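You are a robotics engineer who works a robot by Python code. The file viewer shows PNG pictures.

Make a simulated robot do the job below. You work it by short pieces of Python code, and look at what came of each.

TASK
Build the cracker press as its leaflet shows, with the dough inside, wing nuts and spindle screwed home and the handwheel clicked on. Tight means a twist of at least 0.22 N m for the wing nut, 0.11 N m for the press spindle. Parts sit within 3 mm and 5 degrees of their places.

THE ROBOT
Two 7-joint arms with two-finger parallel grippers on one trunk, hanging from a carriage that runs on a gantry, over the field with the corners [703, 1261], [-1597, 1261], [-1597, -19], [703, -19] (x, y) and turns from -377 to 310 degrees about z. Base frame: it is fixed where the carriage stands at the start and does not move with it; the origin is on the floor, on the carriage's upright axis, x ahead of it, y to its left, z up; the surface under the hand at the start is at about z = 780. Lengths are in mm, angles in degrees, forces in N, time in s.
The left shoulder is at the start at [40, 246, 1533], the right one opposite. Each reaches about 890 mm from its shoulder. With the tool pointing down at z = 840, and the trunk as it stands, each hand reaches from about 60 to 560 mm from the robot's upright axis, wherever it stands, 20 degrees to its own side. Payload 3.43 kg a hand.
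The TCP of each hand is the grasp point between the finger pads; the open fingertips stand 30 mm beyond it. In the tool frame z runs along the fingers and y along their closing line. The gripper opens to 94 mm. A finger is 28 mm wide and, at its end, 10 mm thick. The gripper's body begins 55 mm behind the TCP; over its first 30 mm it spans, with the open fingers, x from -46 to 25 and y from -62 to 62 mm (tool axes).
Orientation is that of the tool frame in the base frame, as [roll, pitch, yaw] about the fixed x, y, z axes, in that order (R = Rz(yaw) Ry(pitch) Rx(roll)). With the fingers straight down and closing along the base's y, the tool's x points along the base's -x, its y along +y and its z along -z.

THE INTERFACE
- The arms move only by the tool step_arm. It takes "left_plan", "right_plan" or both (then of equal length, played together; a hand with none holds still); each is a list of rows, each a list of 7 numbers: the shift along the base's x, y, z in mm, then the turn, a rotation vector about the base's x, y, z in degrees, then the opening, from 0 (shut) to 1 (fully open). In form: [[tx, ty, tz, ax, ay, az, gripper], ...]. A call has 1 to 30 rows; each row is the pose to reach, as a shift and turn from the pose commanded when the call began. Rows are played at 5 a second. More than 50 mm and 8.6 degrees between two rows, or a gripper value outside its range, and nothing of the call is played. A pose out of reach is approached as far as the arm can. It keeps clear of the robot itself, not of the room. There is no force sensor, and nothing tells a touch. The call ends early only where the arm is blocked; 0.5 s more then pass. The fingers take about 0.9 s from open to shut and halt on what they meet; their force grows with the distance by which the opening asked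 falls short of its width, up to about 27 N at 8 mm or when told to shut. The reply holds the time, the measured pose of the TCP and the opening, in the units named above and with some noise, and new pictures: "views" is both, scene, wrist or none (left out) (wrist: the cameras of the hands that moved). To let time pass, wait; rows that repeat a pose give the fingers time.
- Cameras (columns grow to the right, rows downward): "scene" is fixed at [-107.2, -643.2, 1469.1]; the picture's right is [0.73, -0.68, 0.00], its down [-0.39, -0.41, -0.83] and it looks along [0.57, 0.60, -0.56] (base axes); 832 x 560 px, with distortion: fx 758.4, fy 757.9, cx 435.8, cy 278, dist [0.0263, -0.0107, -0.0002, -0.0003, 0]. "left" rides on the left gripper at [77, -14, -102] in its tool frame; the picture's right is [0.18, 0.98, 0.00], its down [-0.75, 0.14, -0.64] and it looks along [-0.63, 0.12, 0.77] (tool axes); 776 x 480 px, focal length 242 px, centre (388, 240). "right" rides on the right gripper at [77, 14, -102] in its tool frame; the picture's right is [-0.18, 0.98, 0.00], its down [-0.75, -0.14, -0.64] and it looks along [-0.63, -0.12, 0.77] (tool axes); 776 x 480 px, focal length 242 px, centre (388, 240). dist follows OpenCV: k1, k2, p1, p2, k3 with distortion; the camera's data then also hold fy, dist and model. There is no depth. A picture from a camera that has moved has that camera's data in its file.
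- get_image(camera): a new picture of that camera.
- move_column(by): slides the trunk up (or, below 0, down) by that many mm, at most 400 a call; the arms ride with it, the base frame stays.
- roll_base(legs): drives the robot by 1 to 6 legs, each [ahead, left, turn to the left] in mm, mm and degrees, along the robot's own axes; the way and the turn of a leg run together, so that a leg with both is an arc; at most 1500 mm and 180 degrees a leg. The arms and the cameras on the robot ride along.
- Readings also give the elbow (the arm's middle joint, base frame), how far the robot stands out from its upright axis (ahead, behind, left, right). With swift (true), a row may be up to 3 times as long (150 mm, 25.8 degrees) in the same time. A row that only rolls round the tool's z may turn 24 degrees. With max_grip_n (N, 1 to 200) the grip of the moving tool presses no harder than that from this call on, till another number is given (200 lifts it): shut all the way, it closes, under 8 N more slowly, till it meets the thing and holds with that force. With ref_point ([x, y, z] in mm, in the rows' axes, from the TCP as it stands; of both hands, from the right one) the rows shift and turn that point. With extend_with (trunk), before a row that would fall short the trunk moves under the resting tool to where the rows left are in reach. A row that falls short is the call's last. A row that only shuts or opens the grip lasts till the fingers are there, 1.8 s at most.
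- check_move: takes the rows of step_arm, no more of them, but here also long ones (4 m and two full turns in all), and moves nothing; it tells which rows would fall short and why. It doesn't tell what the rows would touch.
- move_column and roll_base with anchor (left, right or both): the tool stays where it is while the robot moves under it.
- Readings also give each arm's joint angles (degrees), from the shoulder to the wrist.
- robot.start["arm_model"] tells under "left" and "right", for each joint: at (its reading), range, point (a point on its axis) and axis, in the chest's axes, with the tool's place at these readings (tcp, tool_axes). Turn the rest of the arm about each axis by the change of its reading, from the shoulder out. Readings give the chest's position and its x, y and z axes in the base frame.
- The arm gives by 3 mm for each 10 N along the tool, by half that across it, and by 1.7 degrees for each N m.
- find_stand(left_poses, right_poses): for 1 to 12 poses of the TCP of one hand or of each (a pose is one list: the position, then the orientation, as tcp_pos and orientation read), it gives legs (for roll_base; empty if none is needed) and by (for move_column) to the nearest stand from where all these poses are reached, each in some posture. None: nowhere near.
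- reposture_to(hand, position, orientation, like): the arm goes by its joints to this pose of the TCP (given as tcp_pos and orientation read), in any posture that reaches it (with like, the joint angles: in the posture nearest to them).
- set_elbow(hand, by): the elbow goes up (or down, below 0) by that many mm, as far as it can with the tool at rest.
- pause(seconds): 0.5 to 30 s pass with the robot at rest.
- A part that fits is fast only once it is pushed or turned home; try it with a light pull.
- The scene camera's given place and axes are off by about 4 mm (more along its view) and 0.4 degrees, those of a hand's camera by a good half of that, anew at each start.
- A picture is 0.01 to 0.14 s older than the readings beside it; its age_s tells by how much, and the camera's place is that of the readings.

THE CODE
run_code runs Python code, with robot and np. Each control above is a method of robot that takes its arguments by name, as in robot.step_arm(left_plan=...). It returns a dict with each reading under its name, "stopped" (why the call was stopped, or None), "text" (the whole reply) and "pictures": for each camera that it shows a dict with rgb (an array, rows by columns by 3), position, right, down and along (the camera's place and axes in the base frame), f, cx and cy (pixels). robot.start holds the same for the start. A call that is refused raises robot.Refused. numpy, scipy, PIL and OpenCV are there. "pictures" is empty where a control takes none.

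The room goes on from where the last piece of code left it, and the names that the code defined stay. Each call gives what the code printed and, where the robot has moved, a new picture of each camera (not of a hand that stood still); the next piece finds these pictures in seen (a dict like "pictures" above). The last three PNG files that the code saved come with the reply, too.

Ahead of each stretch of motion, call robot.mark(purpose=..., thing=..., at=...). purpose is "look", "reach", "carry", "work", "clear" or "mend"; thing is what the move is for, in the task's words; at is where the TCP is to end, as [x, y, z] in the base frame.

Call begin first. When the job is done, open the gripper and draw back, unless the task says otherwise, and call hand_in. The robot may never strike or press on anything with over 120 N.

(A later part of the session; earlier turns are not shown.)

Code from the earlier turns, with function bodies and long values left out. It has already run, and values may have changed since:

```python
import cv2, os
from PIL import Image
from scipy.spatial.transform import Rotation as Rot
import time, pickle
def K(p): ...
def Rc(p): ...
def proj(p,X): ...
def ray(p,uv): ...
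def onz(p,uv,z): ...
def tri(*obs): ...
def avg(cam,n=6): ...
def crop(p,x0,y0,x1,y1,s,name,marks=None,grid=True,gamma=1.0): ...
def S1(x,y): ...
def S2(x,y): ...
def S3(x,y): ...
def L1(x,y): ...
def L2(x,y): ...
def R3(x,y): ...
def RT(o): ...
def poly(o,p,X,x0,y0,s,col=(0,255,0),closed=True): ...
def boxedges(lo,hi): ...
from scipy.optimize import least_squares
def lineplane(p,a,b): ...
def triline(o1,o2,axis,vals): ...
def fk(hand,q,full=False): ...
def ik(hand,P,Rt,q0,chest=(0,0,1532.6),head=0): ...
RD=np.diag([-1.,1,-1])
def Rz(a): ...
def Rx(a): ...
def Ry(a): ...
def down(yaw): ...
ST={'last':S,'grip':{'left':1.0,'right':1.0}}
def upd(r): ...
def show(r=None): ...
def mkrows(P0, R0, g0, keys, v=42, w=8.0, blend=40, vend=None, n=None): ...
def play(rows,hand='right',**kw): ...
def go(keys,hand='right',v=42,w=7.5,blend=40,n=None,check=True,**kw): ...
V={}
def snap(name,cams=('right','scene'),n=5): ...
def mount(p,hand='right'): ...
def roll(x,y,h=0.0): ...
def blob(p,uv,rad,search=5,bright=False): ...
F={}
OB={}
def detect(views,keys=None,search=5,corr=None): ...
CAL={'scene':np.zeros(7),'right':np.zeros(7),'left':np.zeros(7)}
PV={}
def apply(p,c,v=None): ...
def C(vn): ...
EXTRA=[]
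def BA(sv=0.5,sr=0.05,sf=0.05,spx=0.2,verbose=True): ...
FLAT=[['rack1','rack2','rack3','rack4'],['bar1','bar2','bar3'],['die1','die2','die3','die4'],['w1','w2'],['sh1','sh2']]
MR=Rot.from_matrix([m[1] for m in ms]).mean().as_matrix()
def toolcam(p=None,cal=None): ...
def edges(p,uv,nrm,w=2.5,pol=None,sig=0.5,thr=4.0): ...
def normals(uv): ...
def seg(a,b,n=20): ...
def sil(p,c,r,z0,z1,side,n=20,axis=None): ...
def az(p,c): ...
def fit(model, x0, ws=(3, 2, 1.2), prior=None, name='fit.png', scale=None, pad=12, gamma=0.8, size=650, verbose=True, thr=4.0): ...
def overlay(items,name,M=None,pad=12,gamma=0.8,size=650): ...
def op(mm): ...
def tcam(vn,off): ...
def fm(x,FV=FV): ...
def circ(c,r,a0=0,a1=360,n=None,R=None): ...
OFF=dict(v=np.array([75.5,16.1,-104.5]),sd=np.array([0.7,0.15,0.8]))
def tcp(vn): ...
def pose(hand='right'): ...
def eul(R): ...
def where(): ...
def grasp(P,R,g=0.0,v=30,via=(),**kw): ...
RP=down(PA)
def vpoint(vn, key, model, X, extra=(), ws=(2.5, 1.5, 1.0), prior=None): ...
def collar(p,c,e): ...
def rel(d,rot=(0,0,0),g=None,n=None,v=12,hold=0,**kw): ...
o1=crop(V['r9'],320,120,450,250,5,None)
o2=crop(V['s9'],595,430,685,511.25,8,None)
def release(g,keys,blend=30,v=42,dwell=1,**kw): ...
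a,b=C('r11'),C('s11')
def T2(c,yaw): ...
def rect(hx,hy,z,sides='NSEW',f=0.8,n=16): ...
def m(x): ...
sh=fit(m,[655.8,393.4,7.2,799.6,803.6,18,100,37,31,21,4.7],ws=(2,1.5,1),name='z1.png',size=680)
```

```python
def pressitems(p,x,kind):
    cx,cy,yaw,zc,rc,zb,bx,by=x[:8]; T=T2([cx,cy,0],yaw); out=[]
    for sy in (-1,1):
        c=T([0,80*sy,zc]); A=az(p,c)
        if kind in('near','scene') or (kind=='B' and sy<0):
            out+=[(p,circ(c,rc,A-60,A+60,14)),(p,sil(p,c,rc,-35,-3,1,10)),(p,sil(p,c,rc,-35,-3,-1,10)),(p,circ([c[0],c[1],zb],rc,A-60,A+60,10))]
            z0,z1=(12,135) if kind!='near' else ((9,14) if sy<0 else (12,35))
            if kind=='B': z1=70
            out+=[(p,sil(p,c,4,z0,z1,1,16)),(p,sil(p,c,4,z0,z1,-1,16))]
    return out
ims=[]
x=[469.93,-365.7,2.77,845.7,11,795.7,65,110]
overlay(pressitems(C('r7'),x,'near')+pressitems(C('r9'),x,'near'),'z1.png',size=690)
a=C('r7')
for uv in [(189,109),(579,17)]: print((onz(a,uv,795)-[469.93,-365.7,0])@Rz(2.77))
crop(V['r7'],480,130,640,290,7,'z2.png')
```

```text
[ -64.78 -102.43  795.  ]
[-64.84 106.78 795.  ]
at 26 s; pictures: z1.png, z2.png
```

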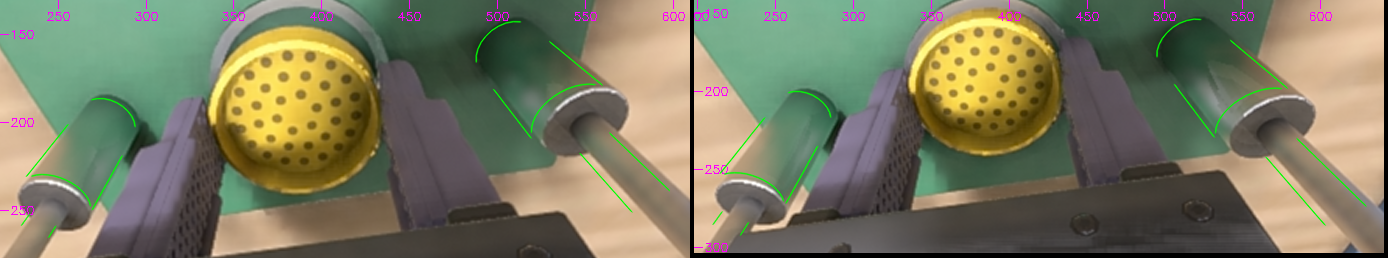

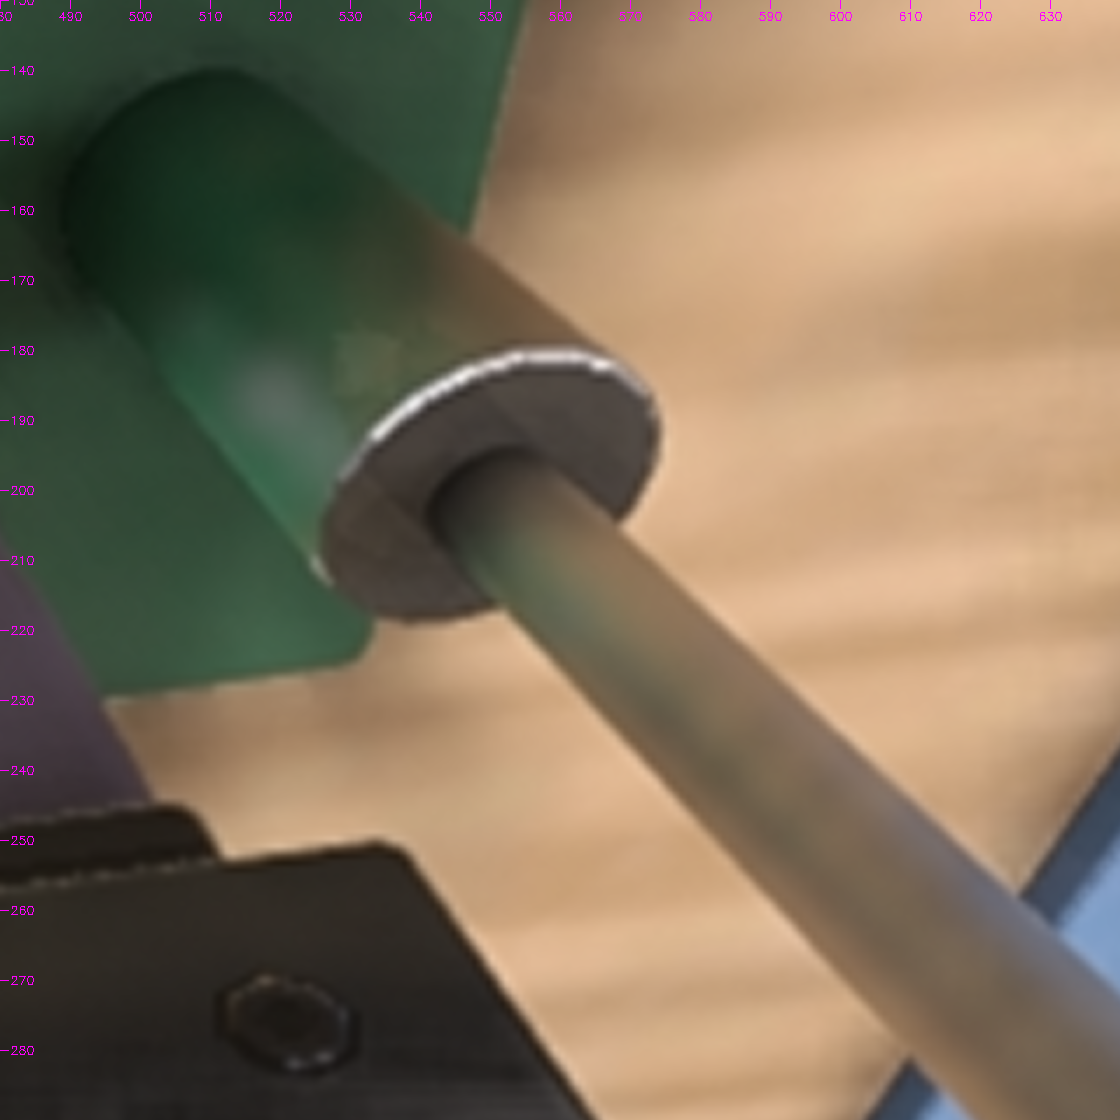

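```python
a=C('r7'); b=C('s2')
def one(p,X0,r0=11):
    def m(x):
        c=[x[0],x[1],x[2]]; A=az(p,c)
        return [(p,circ(c,r0,A-150,A+150,30))]
    return fit(m,X0,ws=(2,1.5,1),name=None,prior=[10,10,0.01])
cA=onz(a,(549.8,199.3),848); print(cA)
xA=one(a,cA); uA=proj(a,xA)[0]
cB=onz(a,(248.5,246.5),848); xB=one(a,cB); uB=proj(a,xB)[0]
print(uA,uB)
sA=proj(b,one(b,onz(b,S3(367,635),848)))[0]; sB=proj(b,one(b,onz(b,S3(1002,1009),848)))[0]
print(tri((a,uA),(b,sA)),tri((a,uB),(b,sB)))
overlay([(a,circ(xA,11)),(a,circ(xB,11))],'z1.png',size=1300)
```

```text
[ 465.58 -283.49  848.  ]
fit [ 466.25 -283.52  848.  ] sd [0.07 0.06 0.01] n 29 med 0.09
fit [ 474.07 -444.68  848.  ] sd [0.08 0.08 0.01] n 31 med 0.13
[549.35 200.49] [248.1  247.21]
fit [ 469.5  -284.05  848.  ] sd [0.18 0.2  0.01] n 29 med 0.14
fit [ 477.46 -444.77  848.  ] sd [0.15 0.16 0.01] n 29 med 0.13
(array([ 458.26, -291.18,  859.77]), [array([0.7, 0.4]), array([0.1, 0.3])]) (array([ 475.23, -445.08,  848.53]), [array([-0. ,  2.2]), array([-0.7,  0.9])])
at 26 s; pictures: z1.png
```

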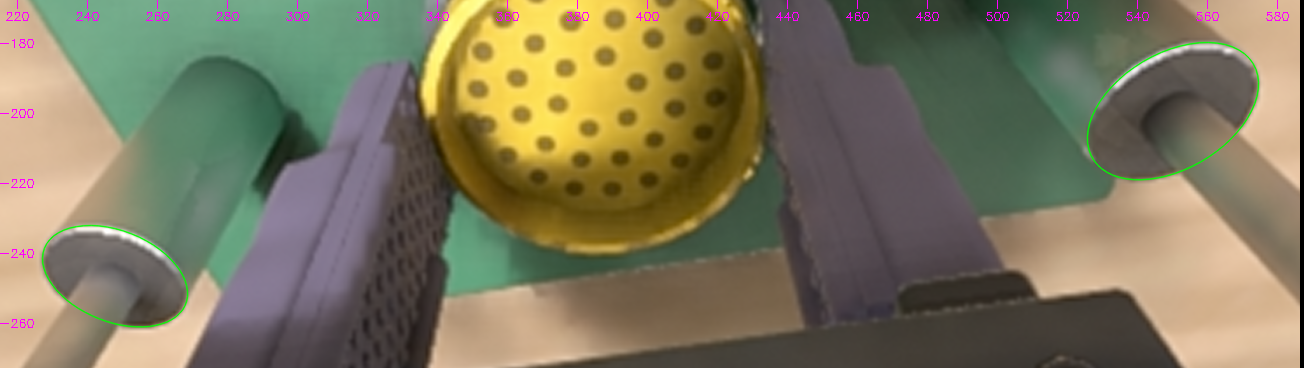

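```python
def handmask(gap,extra=()):
    t=toolcam(); M=np.zeros((480,776),np.uint8); g=gap/2
    def box(lo,hi):
        X=np.array([[x,y,z] for x in (lo[0],hi[0]) for y in (lo[1],hi[1]) for z in (lo[2],hi[2])],float)
        cv2.fillConvexPoly(M,cv2.convexHull(np.round(proj(t,X)).astype(np.int32)),1)
    for s_ in (-1,1):
        box([-15,s_*(g-.5),0],[15,s_*(g+11),31]); box([-17,s_*(g-.5),-45],[15,s_*(g+17),6]); box([-17,s_*g,-55],[16,s_*(g+17),-38])
    cv2.fillPoly(M,[np.array([[226,291],[538,250],[578,310],[577,322],[590,335],[684,480],[115,480],[190,360],[191,348]])],1)
    for X in extra: cv2.fillConvexPoly(M,cv2.convexHull(np.round(proj(t,X)).astype(np.int32)),1)
    return cv2.dilate(M,np.ones((5,5),np.uint8))>0
def cylpts(c,r,z0,z1): return np.vstack([circ([c[0],c[1],z0],r),circ([c[0],c[1],z1],r)])
for vn in V:
    if V[vn]['cam']=='right': V[vn]['mask']=handmask(V[vn]['read']['right_finger_gap'],[cylpts([0,0],31,22,35)] if vn in('r4','r5','r6','r7','r8','r9') else [])
PR=dict(x=np.array([470.0,-365.0,2.77,850,797.7,35,30.9]))
def pressitems(p,x,ring=True,ztop=985):
    cx,cy,yaw,zc,zr,ro,ri=x[:7]; T=T2([cx,cy,0],yaw); out=[]
    for sy in (-1,1):
        c=T([0,80*sy,zc]); A=az(p,c)
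        out+=[(p,circ(c,11,A+70,A+140,8)),(p,circ(c,11,A-140,A-70,8)),(p,sil(p,c,11,-35,-3,1,10)),(p,sil(p,c,11,-35,-3,-1,10))]
        z1=min(ztop,p['position'][2]-35)-zc
        out+=[(p,sil(p,c,4,12,z1,1,20)),(p,sil(p,c,4,12,z1,-1,20))]
    if ring:
        c=T([0,0,zr]); A=az(p,c); out+=[(p,circ(c,ro,A+95,A+265,20)),(p,circ(c,ri,A-70,A+70,20))]
    return out
CURV={vn:(lambda p,x,rg=rg:pressitems(p,x,rg)) for vn,rg in dict(s2=1,r0=1,r1=1,r6=1,r7=1,r8=0,r9=0,r10=0).items()}
def resect(vn,items,ws=(4,2.5,1.5),sv=1.5,sr=0.1,name=None,verbose=True,**kw):
    p0=V[vn]; c=CAL[p0['cam']]; v0=PV.get(vn,np.zeros(6))
    x=fit(lambda x:items(apply(p0,c,x)),v0,ws=ws,prior=[sv]*3+[sr]*3,name=name,verbose=verbose,**kw); PV[vn]=x; return x
for vn in ['r7','r8','r9','r6','r10','r1','r0']: resect(vn,lambda p:CURV[vn](p,PR['x']),ws=(5,3,1.5),name='z1.png' if vn=='r9' else ('z2.png' if vn=='r10' else None),size=1000)
```

```text
fit [ 0.29 -1.62  1.25  0.22  0.02  0.07] sd [0.06 0.22 0.1  0.05 0.04 0.06] n 141 med 0.18
fit [-0.7  -1.56  1.36  0.13  0.01  0.12] sd [0.07 0.26 0.09 0.05 0.05 0.08] n 126 med 0.19
fit [-0.59 -2.67  1.43  0.2   0.02  0.22] sd [0.07 0.25 0.1  0.05 0.05 0.07] n 112 med 0.16
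fit [-1.2   1.65  1.25  0.04 -0.06  0.01] sd [0.52 0.66 0.92 0.11 0.09 0.09] n 102 med 0.20
fit [-2.71  1.47  6.05  0.4   0.04  0.32] sd [0.62 0.46 1.25 0.14 0.09 0.09] n 127 med 0.17
fit [-0.61  1.23  7.53  0.04 -0.05  0.14] sd [1.12 0.67 1.44 0.09 0.07 0.13] n 142 med 0.22
fit [  1.83  19.85 -23.4   -5.01   0.86   0.28] sd [0.54 2.18 1.92 0.45 0.09 0.06] n 104 med 0.32
at 26 s; pictures: z1.png, z2.png
```

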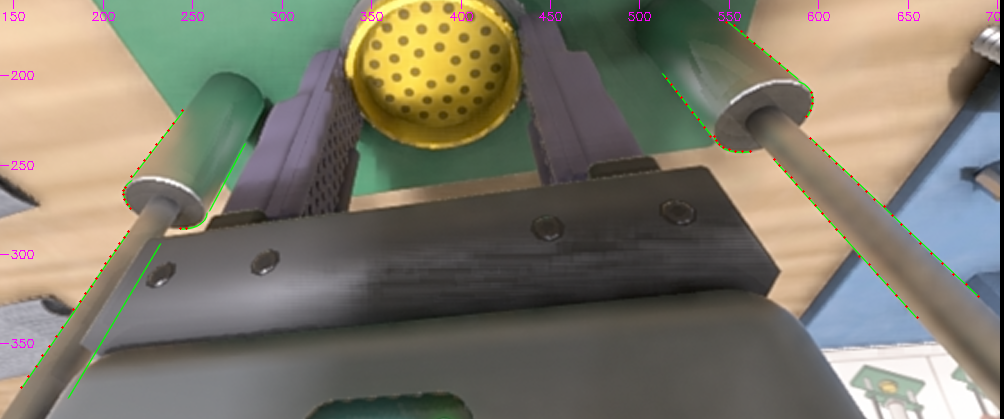

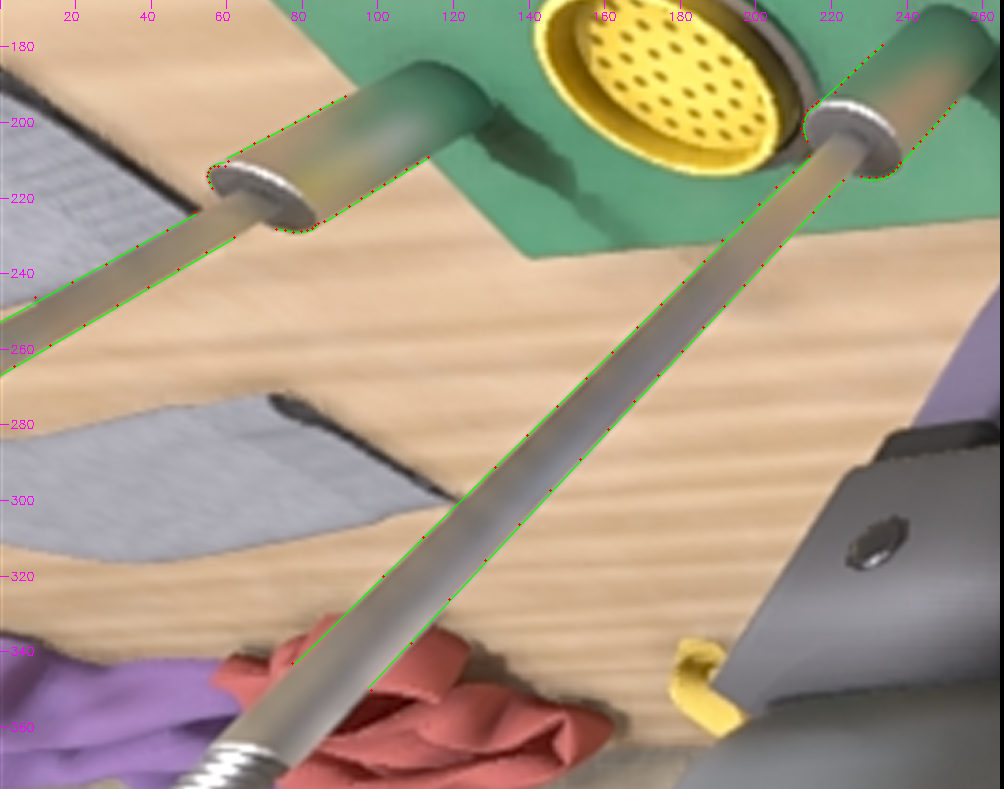

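```python
for vn in ['r0','r1','r6','r10']: PV[vn]=np.zeros(6)
def rob(e,s): return np.sign(e)*s*np.sqrt(np.log1p((e/s)**2))
def measure(items,w,thr=4.0):
    M=[]
    for it in items:
        p,X=it[:2]; uv=proj(p,X); nr=normals(uv); e,ok=edges(p,uv,nr,w,it[2] if len(it)>2 else None,thr=thr)
        if 'mask' in p: ok&=~p['mask'][np.clip(np.round(e[:,1]).astype(int),0,p['mask'].shape[0]-1),np.clip(np.round(e[:,0]).astype(int),0,p['mask'].shape[1]-1)]
        ok&=((X-p['position'])@p['along'])>20
        M.append((e,nr,ok))
    return M
def cres(items,M): return np.concatenate([(((proj(it[0],it[1])-e)*nr).sum(1))[ok] for it,(e,nr,ok) in zip(items,M)])
def fit(model,x0,ws=(3,2,1.2),prior=None,name='fit.png',pad=12,gamma=0.8,size=650,verbose=True,thr=4.0,mean=None,spx=0.4):
    x=np.array(x0,float); x0=x.copy() if mean is None else np.array(mean,float)
    for w in ws:
        M=measure(model(x),w,thr)
        def res(x):
            o=[rob(cres(model(x),M),0.3 if w<2.2 else 0.8)/spx]
            if prior is not None: o.append((x-x0)/np.array(prior,float))
            return np.concatenate(o)
        s=least_squares(res,x); x=s.x
    sd=np.sqrt(np.diag(np.linalg.pinv(s.jac.T@s.jac))); e=cres(model(x),M); ST['sd']=sd
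    if verbose: print('fit',x,'sd',sd,'n',len(e),'med %.2f'%np.median(np.abs(e)))
    if name: overlay(model(x),name,M,pad,gamma,size)
    return x
from scipy.sparse import lil_matrix
def BA2(sv=0.7,sr=0.07,sf=0.05,spx=0.15,sc=0.5,ws=(2.5,1.5),verbose=True):
    views=sorted({v for v,k in OB}|set(CURV)); hv=[v for v in views if V[v]['cam']!='scene']; keys=[k for k in F if any(o[1]==k for o in OB)]
    byv={v:[k for k in keys if (v,k) in OB] for v in views}; ki={k:i for i,k in enumerate(keys)}
    U={v:np.array([OB[(v,k)] for k in byv[v]]) for v in views}; I={v:[ki[k] for k in byv[v]] for v in views}
    cams=['scene','right','left']; X0=np.array([F[k]['X'] for k in keys]); npr=len(PR['x']); nh=21+6*len(hv)
    x=np.r_[np.concatenate([CAL[c] for c in cams]),np.concatenate([PV.get(v,np.zeros(6)) for v in hv]),PR['x'],X0.ravel()]
    pri=np.r_[[4,4,6,.4,.4,.4,sf],[2,2,2,.22,.22,.22,sf]*2]; pr0=PR['x'].copy()
    def un(x): return {c:x[7*i:7*i+7] for i,c in enumerate(cams)},{v:x[21+6*i:27+6*i] for i,v in enumerate(hv)},x[nh:nh+npr],x[nh+npr:].reshape(-1,3)
    for w in ws:
        cal,pv,pr,X=un(x); M={v:measure(CURV[v](apply(V[v],cal[V[v]['cam']],pv.get(v)),pr),w) for v in CURV}; cache={}
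        def res(x,det=False):
            cal,pv,pr,X=un(x); out=[]; D={}
            for v in views:
                cc=cal[V[v]['cam']]; key=(v,cc.tobytes(),pv[v].tobytes() if v in pv else 0)
                if key not in cache: cache[key]=apply(V[v],cc,pv.get(v))
                p=cache[key]; e=np.zeros(0); e2=np.zeros(0)
                if I[v]: e=(proj(p,X[I[v]])-U[v]).ravel(); out.append(rob(e,0.4)/spx)
                if v in CURV:
                    k2=key+(pr.tobytes(),)
                    if k2 not in cache: cache[k2]=cres(CURV[v](p,pr),M[v])
                    e2=cache[k2]; out.append(rob(e2,0.3 if w<2.2 else .8)/sc)
                D[v]=(e,e2)
            if det: return D
            out.append(x[:21]/pri)
            for v in hv: out.append(pv[v]/[sv,sv,sv,sr,sr,sr])
            for g in FLAT:
                z=np.array([X[ki[k],2] for k in g if k in ki])
                if len(z)>1: out.append((z-z.mean())/0.1)
            out.append((X-X0).ravel()/100); out.append((pr-pr0)/20)
            for fn in EXTRA: out.append(np.atleast_1d(fn(cal,pv,lambda k:X[ki[k]])))
            return np.concatenate(out)
        s=least_squares(res,x,x_scale='jac',max_nfev=12); x=s.x
    cal,pv,pr,X=un(x); CAL.update(cal); PV.update(pv); PR['x']=pr.copy()
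    for k in keys: F[k]['X']=X[ki[k]].copy()
    sd=np.sqrt(np.diag(np.linalg.pinv(s.jac.T@s.jac)))
    if verbose:
        print('cost',s.cost,len(s.fun),len(x),'press',pr,'sd',sd[nh:nh+npr],'cam',toolcam()['position'])
        for i,c in enumerate(cams): print(c,cal[c],'sd',sd[7*i:7*i+7])
        D=res(x,True)
        for v in views:
            e,e2=D[v]; print(v,len(e)//2,'%.2f'%np.sqrt((e**2).mean()) if len(e) else '-',len(e2),'%.2f'%np.median(np.abs(e2)) if len(e2) else '-',pv.get(v,''))
    return s
detect(['r11','r10','r5'],keys=['sh1','sh2','bar1','w1','w2','blk','rack1','rack2','rack3','rack4','die1','die2','die3','die4','bar2','bar3'],search=4)
```

```text
at 26 s; pictures: det.png
```

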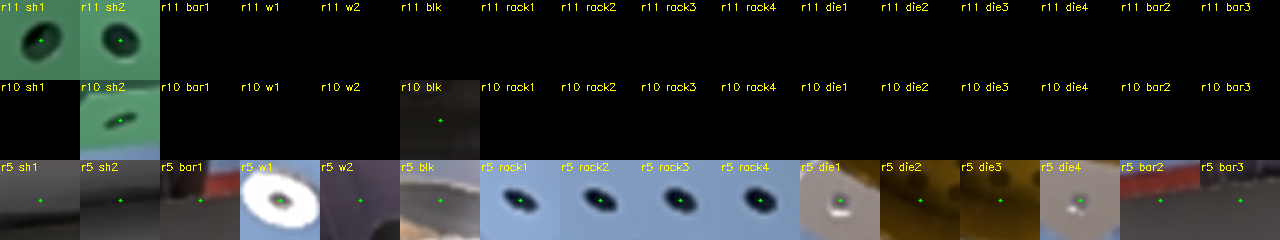

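```python
for b_ in ['r10 blk','r5 sh1','r5 sh2','r5 bar1','r5 w2','r5 blk','r5 die1','r5 die2','r5 die3','r5 die4','r5 bar2','r5 bar3']: OB.pop(tuple(b_.split()),None)
for sy,k in ((1,'sh1'),(-1,'sh2')): OB[('r11',k)]=proj(C('r11'),T2([sh[0],sh[1],0],sh[2])([0,80*sy,sh[3]]))[0]
t0=time.time(); s=BA2(ws=(3.5,2,1.5)); print(time.time()-t0)
```

```text
cost 136.459423747437 1324 163 press [ 470.22 -364.29    2.81  848.84  797.14   34.96   30.77] sd [0.69 0.34 0.05 0.75 0.82 0.18 0.12] cam [  75.64   16.07 -104.41]
scene [-2.26 -0.06 -1.29  0.31  0.   -0.43 -0.  ] sd [0.97 1.3  0.87 0.06 0.04 0.05 0.05]
right [ 2.09  2.44 -1.37 -0.14  0.08  0.18  0.01] sd [0.19 0.65 0.66 0.04 0.04 0.04 0.05]
left [ 1.97 -1.61  1.3   0.17  0.07 -0.31 -0.  ] sd [0.7  1.04 0.9  0.12 0.06 0.06 0.05]
l0 14 0.05 0 - [ 0.15  0.14 -0.31 -0.03  0.01  0.01]
l1 7 0.08 0 - [-0.02  0.04 -0.03  0.03  0.01  0.05]
l2 4 0.04 0 - [-0.22  0.04  0.1  -0.01 -0.   -0.03]
r0 1 0.07 109 0.20 [-0.36  0.2  -0.96 -0.02  0.04 -0.01]
r1 4 0.07 118 0.20 [ 0.6   0.99 -0.27  0.06  0.01  0.  ]
r10 1 0.01 123 0.27 [ 0.06  0.58  0.58 -0.01 -0.07 -0.02]
r11 2 0.02 0 - [ 0.8  -0.65  0.11 -0.03 -0.04 -0.01]
r2 15 0.08 0 - [-0.89  0.65  0.92 -0.03  0.    0.  ]
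r3 5 0.03 0 - [ 0.28 -0.02 -0.01 -0.   -0.02 -0.01]
r5 5 0.04 0 - [-0.08 -0.29  0.09 -0.02 -0.02 -0.  ]
r6 0 - 93 0.23 [-0.07  0.65 -0.44  0.04  0.02  0.02]
r7 0 - 135 0.18 [ 0.5  -0.58 -0.02  0.05 -0.02 -0.01]
r8 0 - 121 0.22 [-0.4  -0.54  0.1  -0.    0.03  0.02]
r9 0 - 110 0.19 [-0.28 -1.26  0.12 -0.    0.03  0.01]
s2 15 0.09 188 0.13 
22.496836185455322
at 26 s; pictures: none, as the robot has not moved
```

```python
for v in ['r7','r8','r9']: print(tcp(v)[0],eul(tcp(v)[1]))
for vn in ['s2','r7','r1','r0','r6']:
    p=C(vn)
    def m(x):
        c=[x[0],x[1],797.14]; A=az(p,c)
        if vn=='r7': return [(p,circ(c,35,A-75,A+75)),(p,circ(c,30.8,A-50,A+50))]
        return [(p,circ(c,35,A+95,A+265,20)),(p,circ(c,30.8,A-70,A+70,20))]
    print(vn,end=' '); fit(m,[470.2,-365],ws=(2,1.5,1),name=None)
overlay(pressitems(C('s2'),PR['x']),'z1.png',size=1300)
overlay(pressitems(C('r7'),PR['x'],ztop=870),'z2.png',size=1300)
```

```text
[ 471.15 -366.18  846.54] [ 0.24 -0.09  2.79]
[ 471.42 -365.82  831.59] [ 0.08 -0.07  2.79]
[ 469.67 -365.97  829.51] [ 0.27 -0.04  2.76]
s2 fit [ 470.21 -364.17] sd [0.13 0.12] n 40 med 0.06
r7 fit [ 470.2  -364.37] sd [0.05 0.08] n 40 med 0.11
r1 fit [ 470.33 -364.85] sd [0.19 0.17] n 32 med 0.08
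r0 fit [ 470.17 -364.33] sd [0.13 0.12] n 27 med 0.07
r6 fit [ 470.27 -364.26] sd [0.19 0.2 ] n 20 med 0.08
at 26 s; pictures: z1.png, z2.png
```

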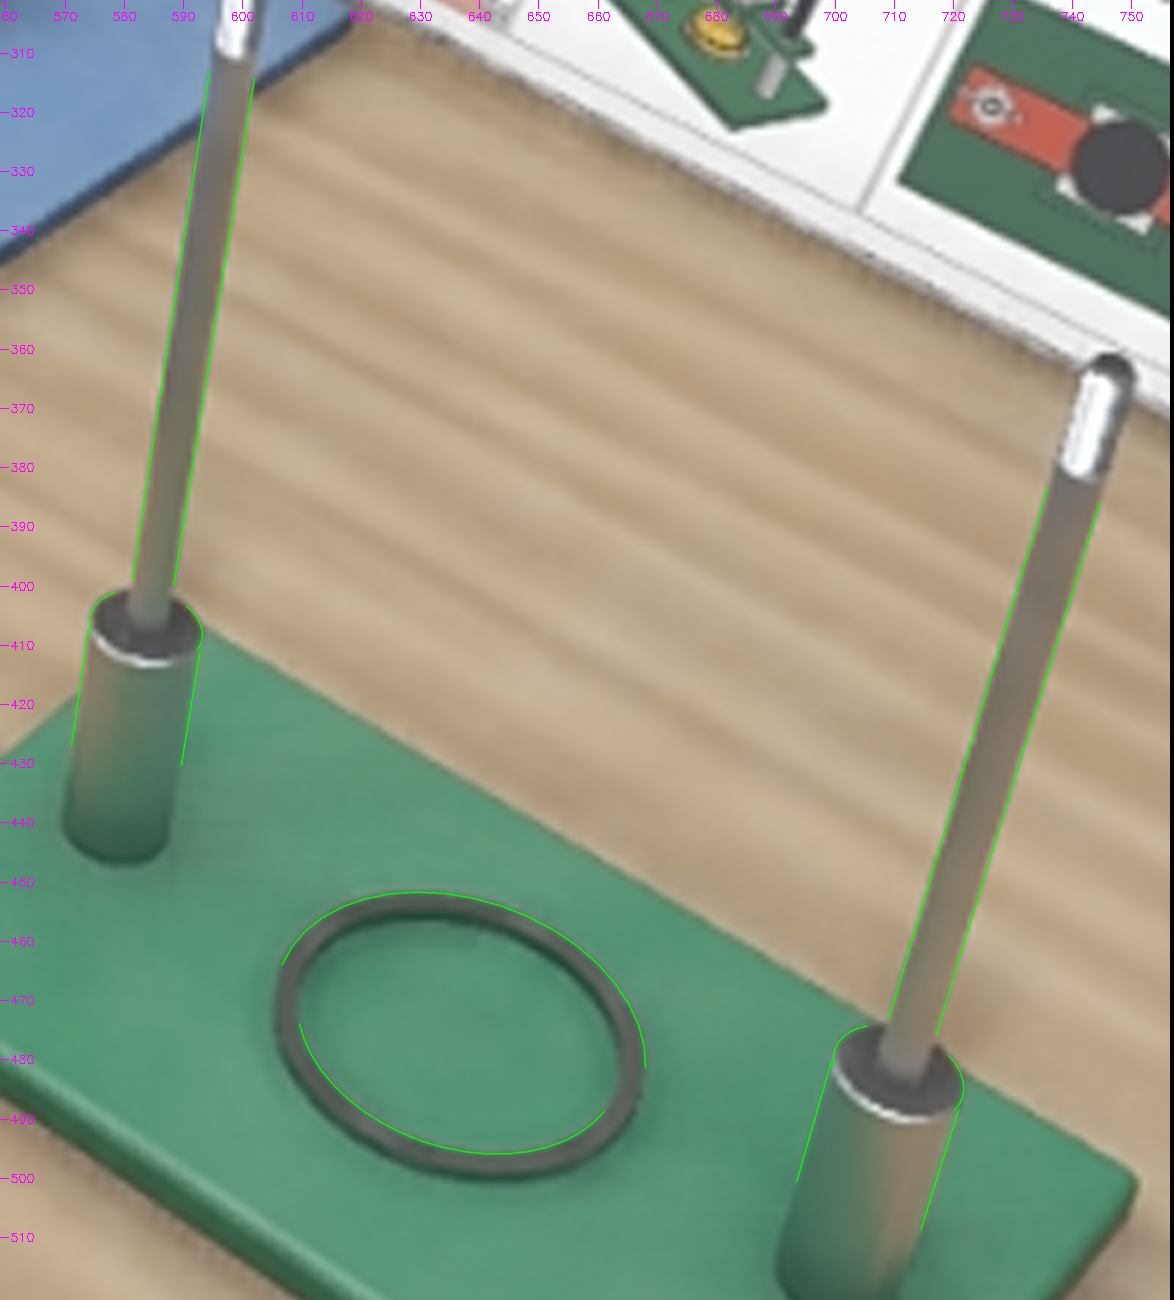

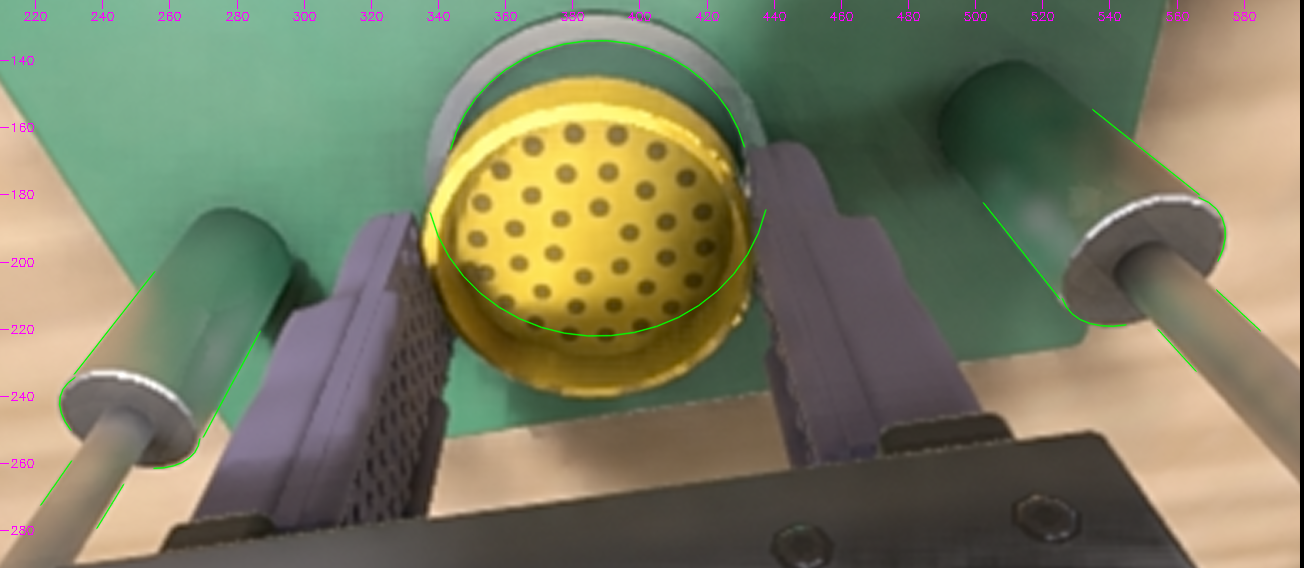

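```python
b=C('s11'); a=C('r10')
def m(x):
    c=np.array(x[:3]); R=Rx(x[3])@Ry(x[4]); out=[]
    for p in (a,b):
        A=az(p,c); out+=[(p,circ(c,30,A+100,A+260,24,R)),(p,circ(c,30,A-60,A+60,16,R)),(p,circ(c,27.3,A-60,A+60,16,R))]
    return out
fit(m,[470.2,-364.5,807,0,0],ws=(2,1.2,0.8),name='z1.png',size=650,pad=14)
a=toolcam(V['r7'])
def m(x):
    c=np.array([x[0],x[1],x[2]]); c0=c+[0,0,12]
    return [(a,circ(c,30,110,250)),(a,circ(c0,30,-45,55)),(a,circ(c,30,-35,45))]
fit(m,[0,0,22.5],ws=(2,1.2,0.8),name=None)
```

```text
fit [ 469.49 -365.39  807.02   -0.33   -0.47] sd [0.11 0.09 0.1  0.2  0.22] n 103 med 0.10
fit [ 0.28  0.43 22.84] sd [0.1  0.09 0.21] n 52 med 0.09
at 26 s; pictures: z1.png
```

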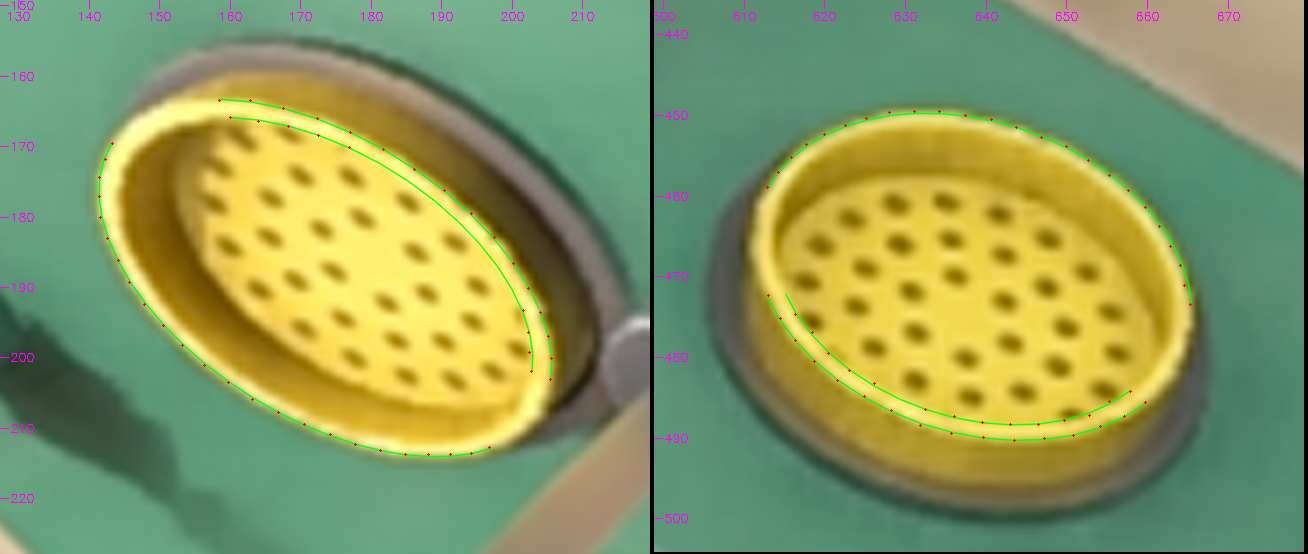

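```python
_pose_raw=pose
def latest():
    vs=[v for v in V if V[v]['cam']=='right' and V[v]['read']['clock']==ST['last']['clock']]
    return vs[-1] if vs else None
def pose(hand='right'):
    if hand=='right' and latest(): return tcp(latest())
    return _pose_raw(hand)
def snap(name,cams=('right','scene'),n=5):
    for c in cams:
        p=avg(c,n); p['cam']=c; p['read']={k:v for k,v in ST['last'].items() if k not in('pictures','arm_model')}; V[c[0]+name]=p
        if c=='right': p['mask']=handmask(p['read']['right_finger_gap'])
PC=PR['x'][:2].copy(); PA=PR['x'][2]; RP=down(PA)
def shelfitems(p,T,near=True):
    out=[]
    for sy in (-1,1):
        out+=[(p,T(circ([0,80*sy,0],4.55,n=24))),(p,T(seg([17.9,sy*56,0],[17.9,sy*94,0]))),(p,T(seg([-17.9,sy*56,0],[-17.9,sy*94,0]))),(p,T(seg([-12,99.8*sy,0],[12,99.8*sy,0],8)))]
    out+=[(p,T(e)) for e in rect(35.8,35.8,4,'FN')]+[(p,T(e)) for e in rect(29.2,29.2,4,'N')]+[(p,T(e)) for e in rect(21.2,21.2,0,'NFLR')]
    return out
a=C('r11')
sh=fit(lambda x:shelfitems(a,T2([x[0],x[1],x[3]],x[2])),[655,394,7.1,799.8],ws=(2,1.2),name=None)
print(F['sh1']['X'],F['sh2']['X'],F['w1']['X'])
grasp((sh[0],sh[1],sh[3]+30.1),down(sh[2]),via=[((sh[0],sh[1],860),down(sh[2]),None)],views='none')
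snap('12')
crop(V['r12'],220,110,580,280,3.8,'z1.png')
```

```text
fit [655.45 394.45   7.12 800.16] sd [0.07 0.06 0.03 0.17] n 244 med 0.12
[645.58 473.79 800.14] [665.48 315.02 800.12] [478.99 283.34 792.36]
t 28.4 stopped None tcp [656.8, 393.0, 831.6] [-179.7, 0.0, -172.9] gap 71.6 q [9.9, -1.9, -19.4, 54.5, -3.1, -64.5, 15.4] base [232.9, 514.3, 0.0] chest [233.7, 514.0, 1533.8]
TCP [655.05 393.96 831.77] rot [-0.1  -0.04  7.18]
at 28 s; pictures: scene, right, z1.png
```

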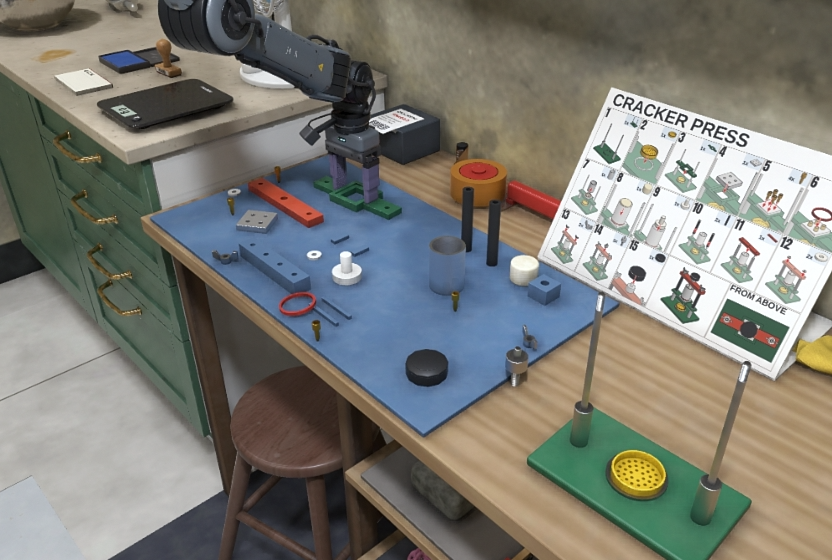

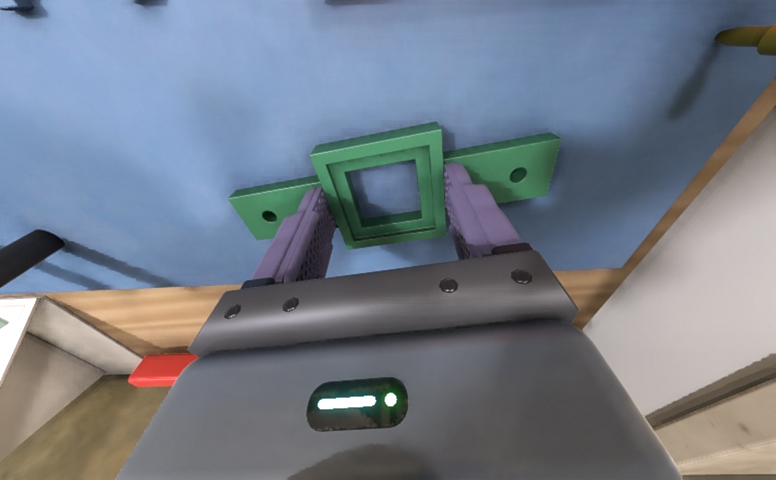

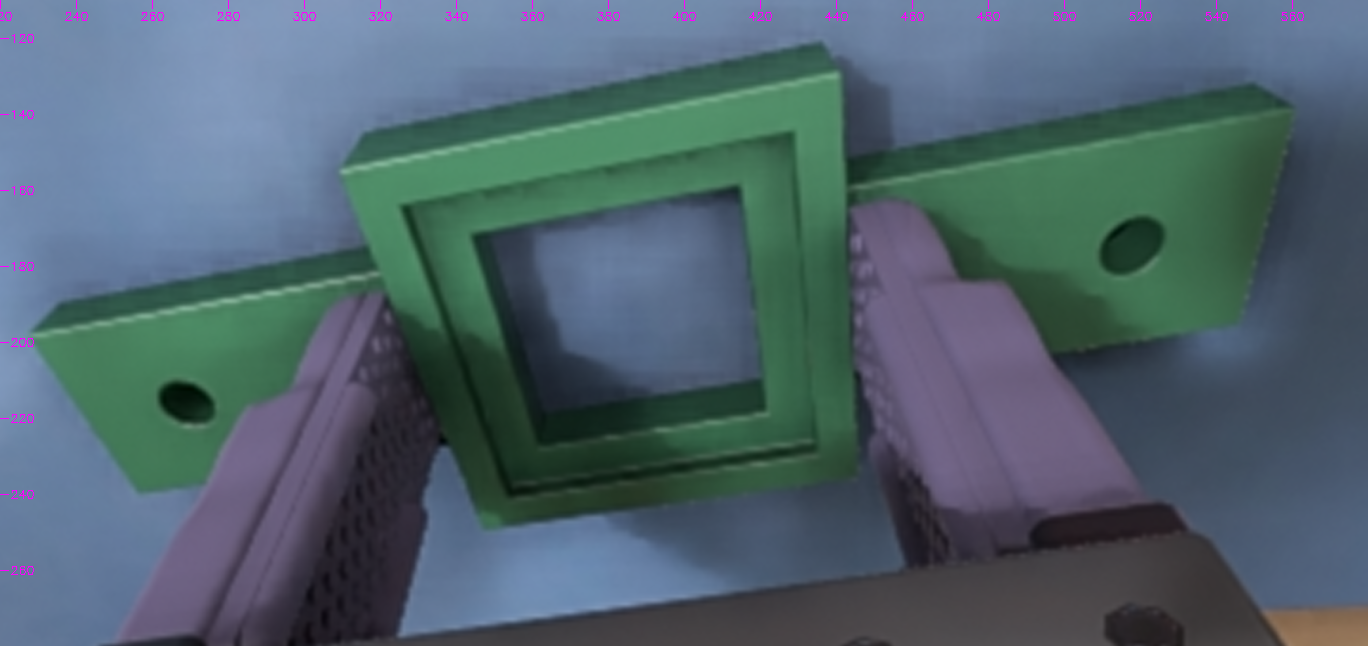

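```python
def T6(x,R0=np.eye(3)):
    R=Rot.from_rotvec(x[3:6],degrees=True).as_matrix()@R0; return lambda X:np.array(X,float)@R.T+np.array(x[:3],float)
def tv(vn):
    t=toolcam(V[vn]); t['mask']=V[vn]['mask']; return t
t=tv('r12')
shh=fit(lambda x:shelfitems(t,T6(x,RD)),[0,0,31,0,0,0],ws=(3,2,1.2),name='z1.png',size=1300)
```

```text
fit [-0.53  0.29 30.77 -0.25  0.28  0.  ] sd [0.05 0.06 0.08 0.07 0.14 0.04] n 222 med 0.12
at 28 s; pictures: z1.png
```

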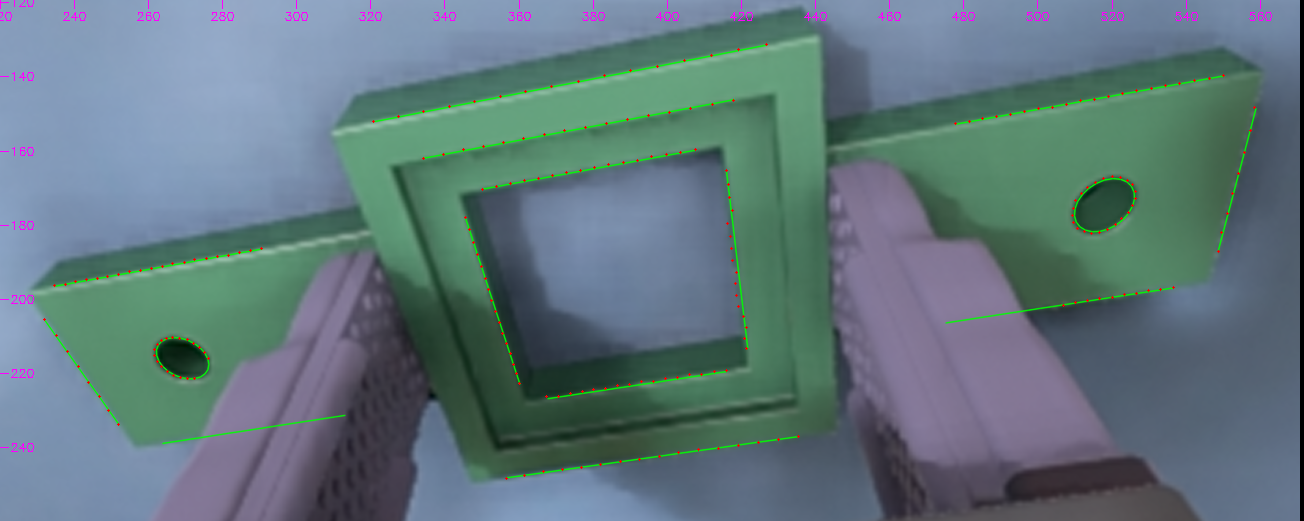

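```python
OFF['v']=np.array([75.5,15.8,-104.5]); CAL['right'][:3]+=MR@np.array([0,-0.27,0])
b=C('s11'); T=T2([*PC,0],PA); RA,RB=T([0,80,0]),T([0,-80,0]); print(RA,RB)
o=[]
for c in (RA,RB):
    u=proj(b,c+[0,0,1005])[0]; im=crop(b,u[0]-15,u[1]-20,u[0]+15,u[1]+25,16,None)
    for z in (990,1000,1010,1015): poly(im,b,circ(c+[0,0,z],4),u[0]-15,u[1]-20,16)
    o.append(im)
a=C('r1'); u=proj(a,RB+[0,0,1005])[0]; im=crop(a,u[0]-15,u[1]-20,u[0]+20,u[1]+25,16,None)
for z in (990,1000,1010,1015): poly(im,a,circ(RB+[0,0,z],4),u[0]-15,u[1]-20,16)
Image.fromarray(np.hstack(o+[im])).save('z1.png')
q0=ST['last']['right_joint angles']
for ch in [(30,0,1533),(-20,0,1533),(30,0,1620)]:
    for z in (1070,890): print(ch,z,*ik('right',(*PC,z),RP,[10,5,10,70,-10,-80,-5],ch))
```

```text
[ 466.3  -284.38    0.  ] [ 474.14 -444.19    0.  ]
(30, 0, 1533) 1070 [   5.54   -0.81   20.29   99.75  -10.47 -104.91  -12.83] 0.00494442499921259
(30, 0, 1533) 890 [  6.8    5.    14.82  67.45 -11.89 -75.    -6.65] 0.0009896370488271015
(-20, 0, 1533) 1070 [  13.11    1.77   17.91   89.78  -10.57 -103.01  -10.36] 0.00375164100796522
(-20, 0, 1533) 890 [ 16.44   6.84  11.92  54.79  -9.96 -72.05  -6.71] 0.004029734927058556
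(30, 0, 1620) 1070 [  4.21   1.2   18.95  86.69 -12.66 -91.08  -9.15] 0.003371959170362448
(30, 0, 1620) 890 [ 17.06   7.83  10.4   37.52  -7.62 -55.51  -8.79] 0.013731522797831115
at 28 s; pictures: z1.png
```

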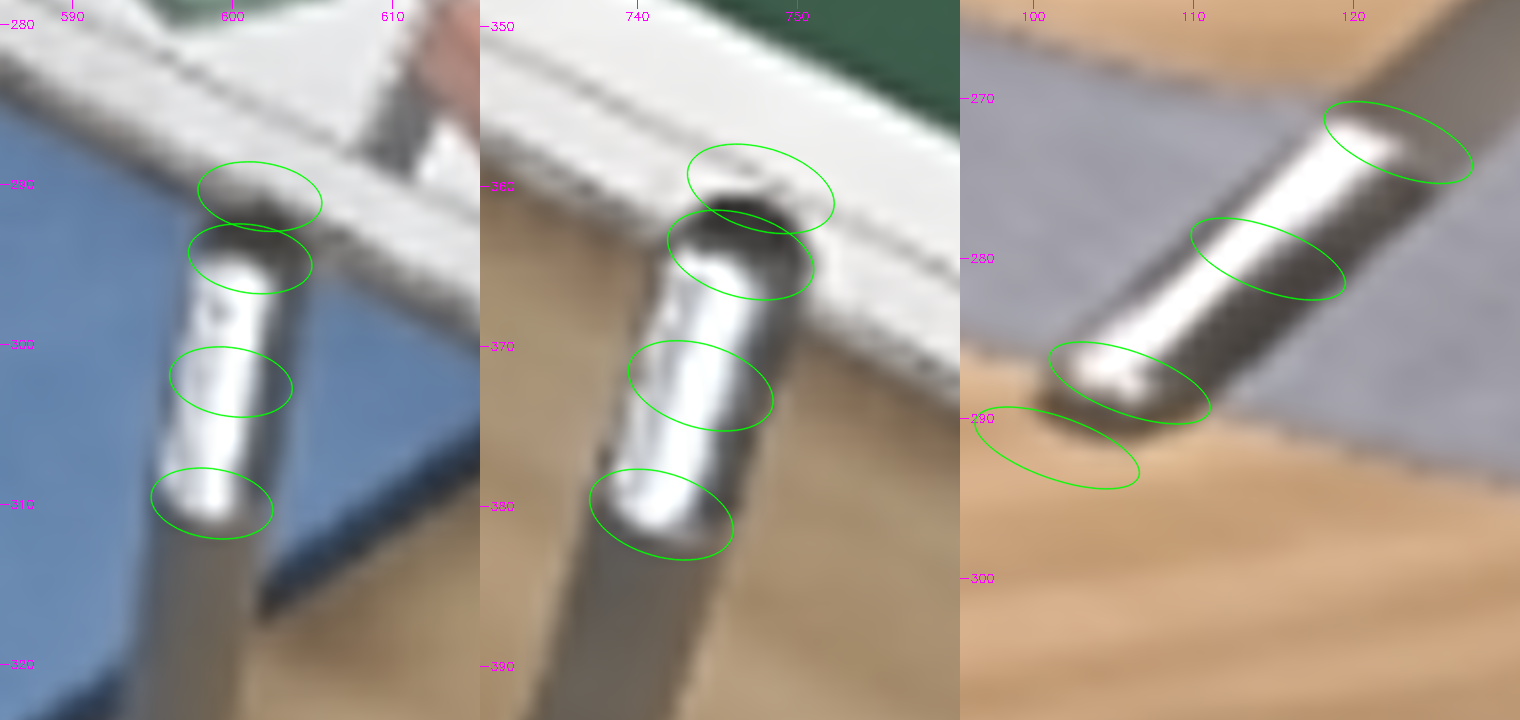

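```python
def chk(keys):
    P0,R0=pose(); rows=[np.r_[np.array(P)-P0,Rot.from_matrix(R@R0.T).as_rotvec(degrees=True),ST['grip']['right']].round(3).tolist() for P,R in keys]
    return robot.check_move(right_plan=rows)['text']
for rx in (440,490):
  for z in (1062,1075):
    print(rx,z,chk([((655,394,900),down(7)),((233+rx-30,514-200,z),RP),((233+rx,514-364,z),RP),((233+rx,514-364,890),RP)]))
```

```text
440 1062 every row is in reach
440 1075 every row is in reach
490 1062 every row is in reach
490 1075 every row is in reach
at 28 s; pictures: scene
```

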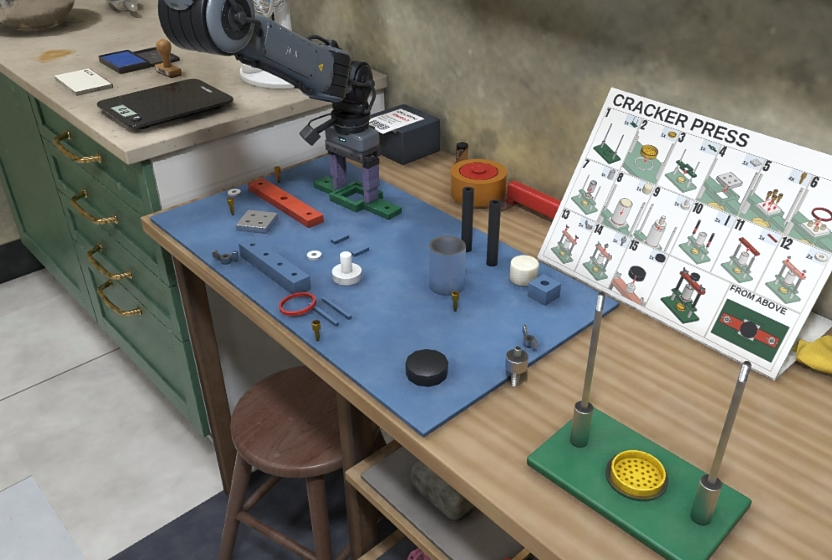

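```python
robot.mark(purpose='carry',thing='green shelf',at=[470,-364,890])
go([((655,394,900),down(7),None),((683,160,1072),RP,None)],blend=45,views='none'); print(ST['chk'])
snap('13',('right',)); t=tv('r13')
shh=fit(lambda x:shelfitems(t,T6(x,RD)),shh,ws=(3,2,1.2),name=None)
if ST['last']['right_finger_gap']>68 and abs(shh[2]-30.8)<1.5:
    roll(20,0); where(); snap('14')
```

```text
t 33.2 stopped None tcp [684.6, 159.8, 1072.2] [179.9, -0.1, -177.1] gap 71.6 q [63.8, 56.3, -88.0, 91.4, -70.1, -14.6, 119.6] base [232.9, 514.3, 0.0] chest [233.3, 515.0, 1533.5]
every row is in reach
fit [-0.77 -0.1  30.57 -0.11  0.13 -0.08] sd [0.06 0.07 0.09 0.08 0.16 0.05] n 221 med 0.21
t 36.7 stopped None tcp [464.1, -354.0, 1071.9] [-180.0, 0.1, -177.8] gap 71.6 q [63.7, 56.3, -88.0, 91.4, -70.0, -14.7, 119.6] base [17.9, 4.9, -0.3] chest [15.7, 6.3, 1533.3]
TCP [ 463.41 -352.96 1071.4 ] rot [0.13 0.05 2.31]
at 37 s; pictures: scene, right, left
```

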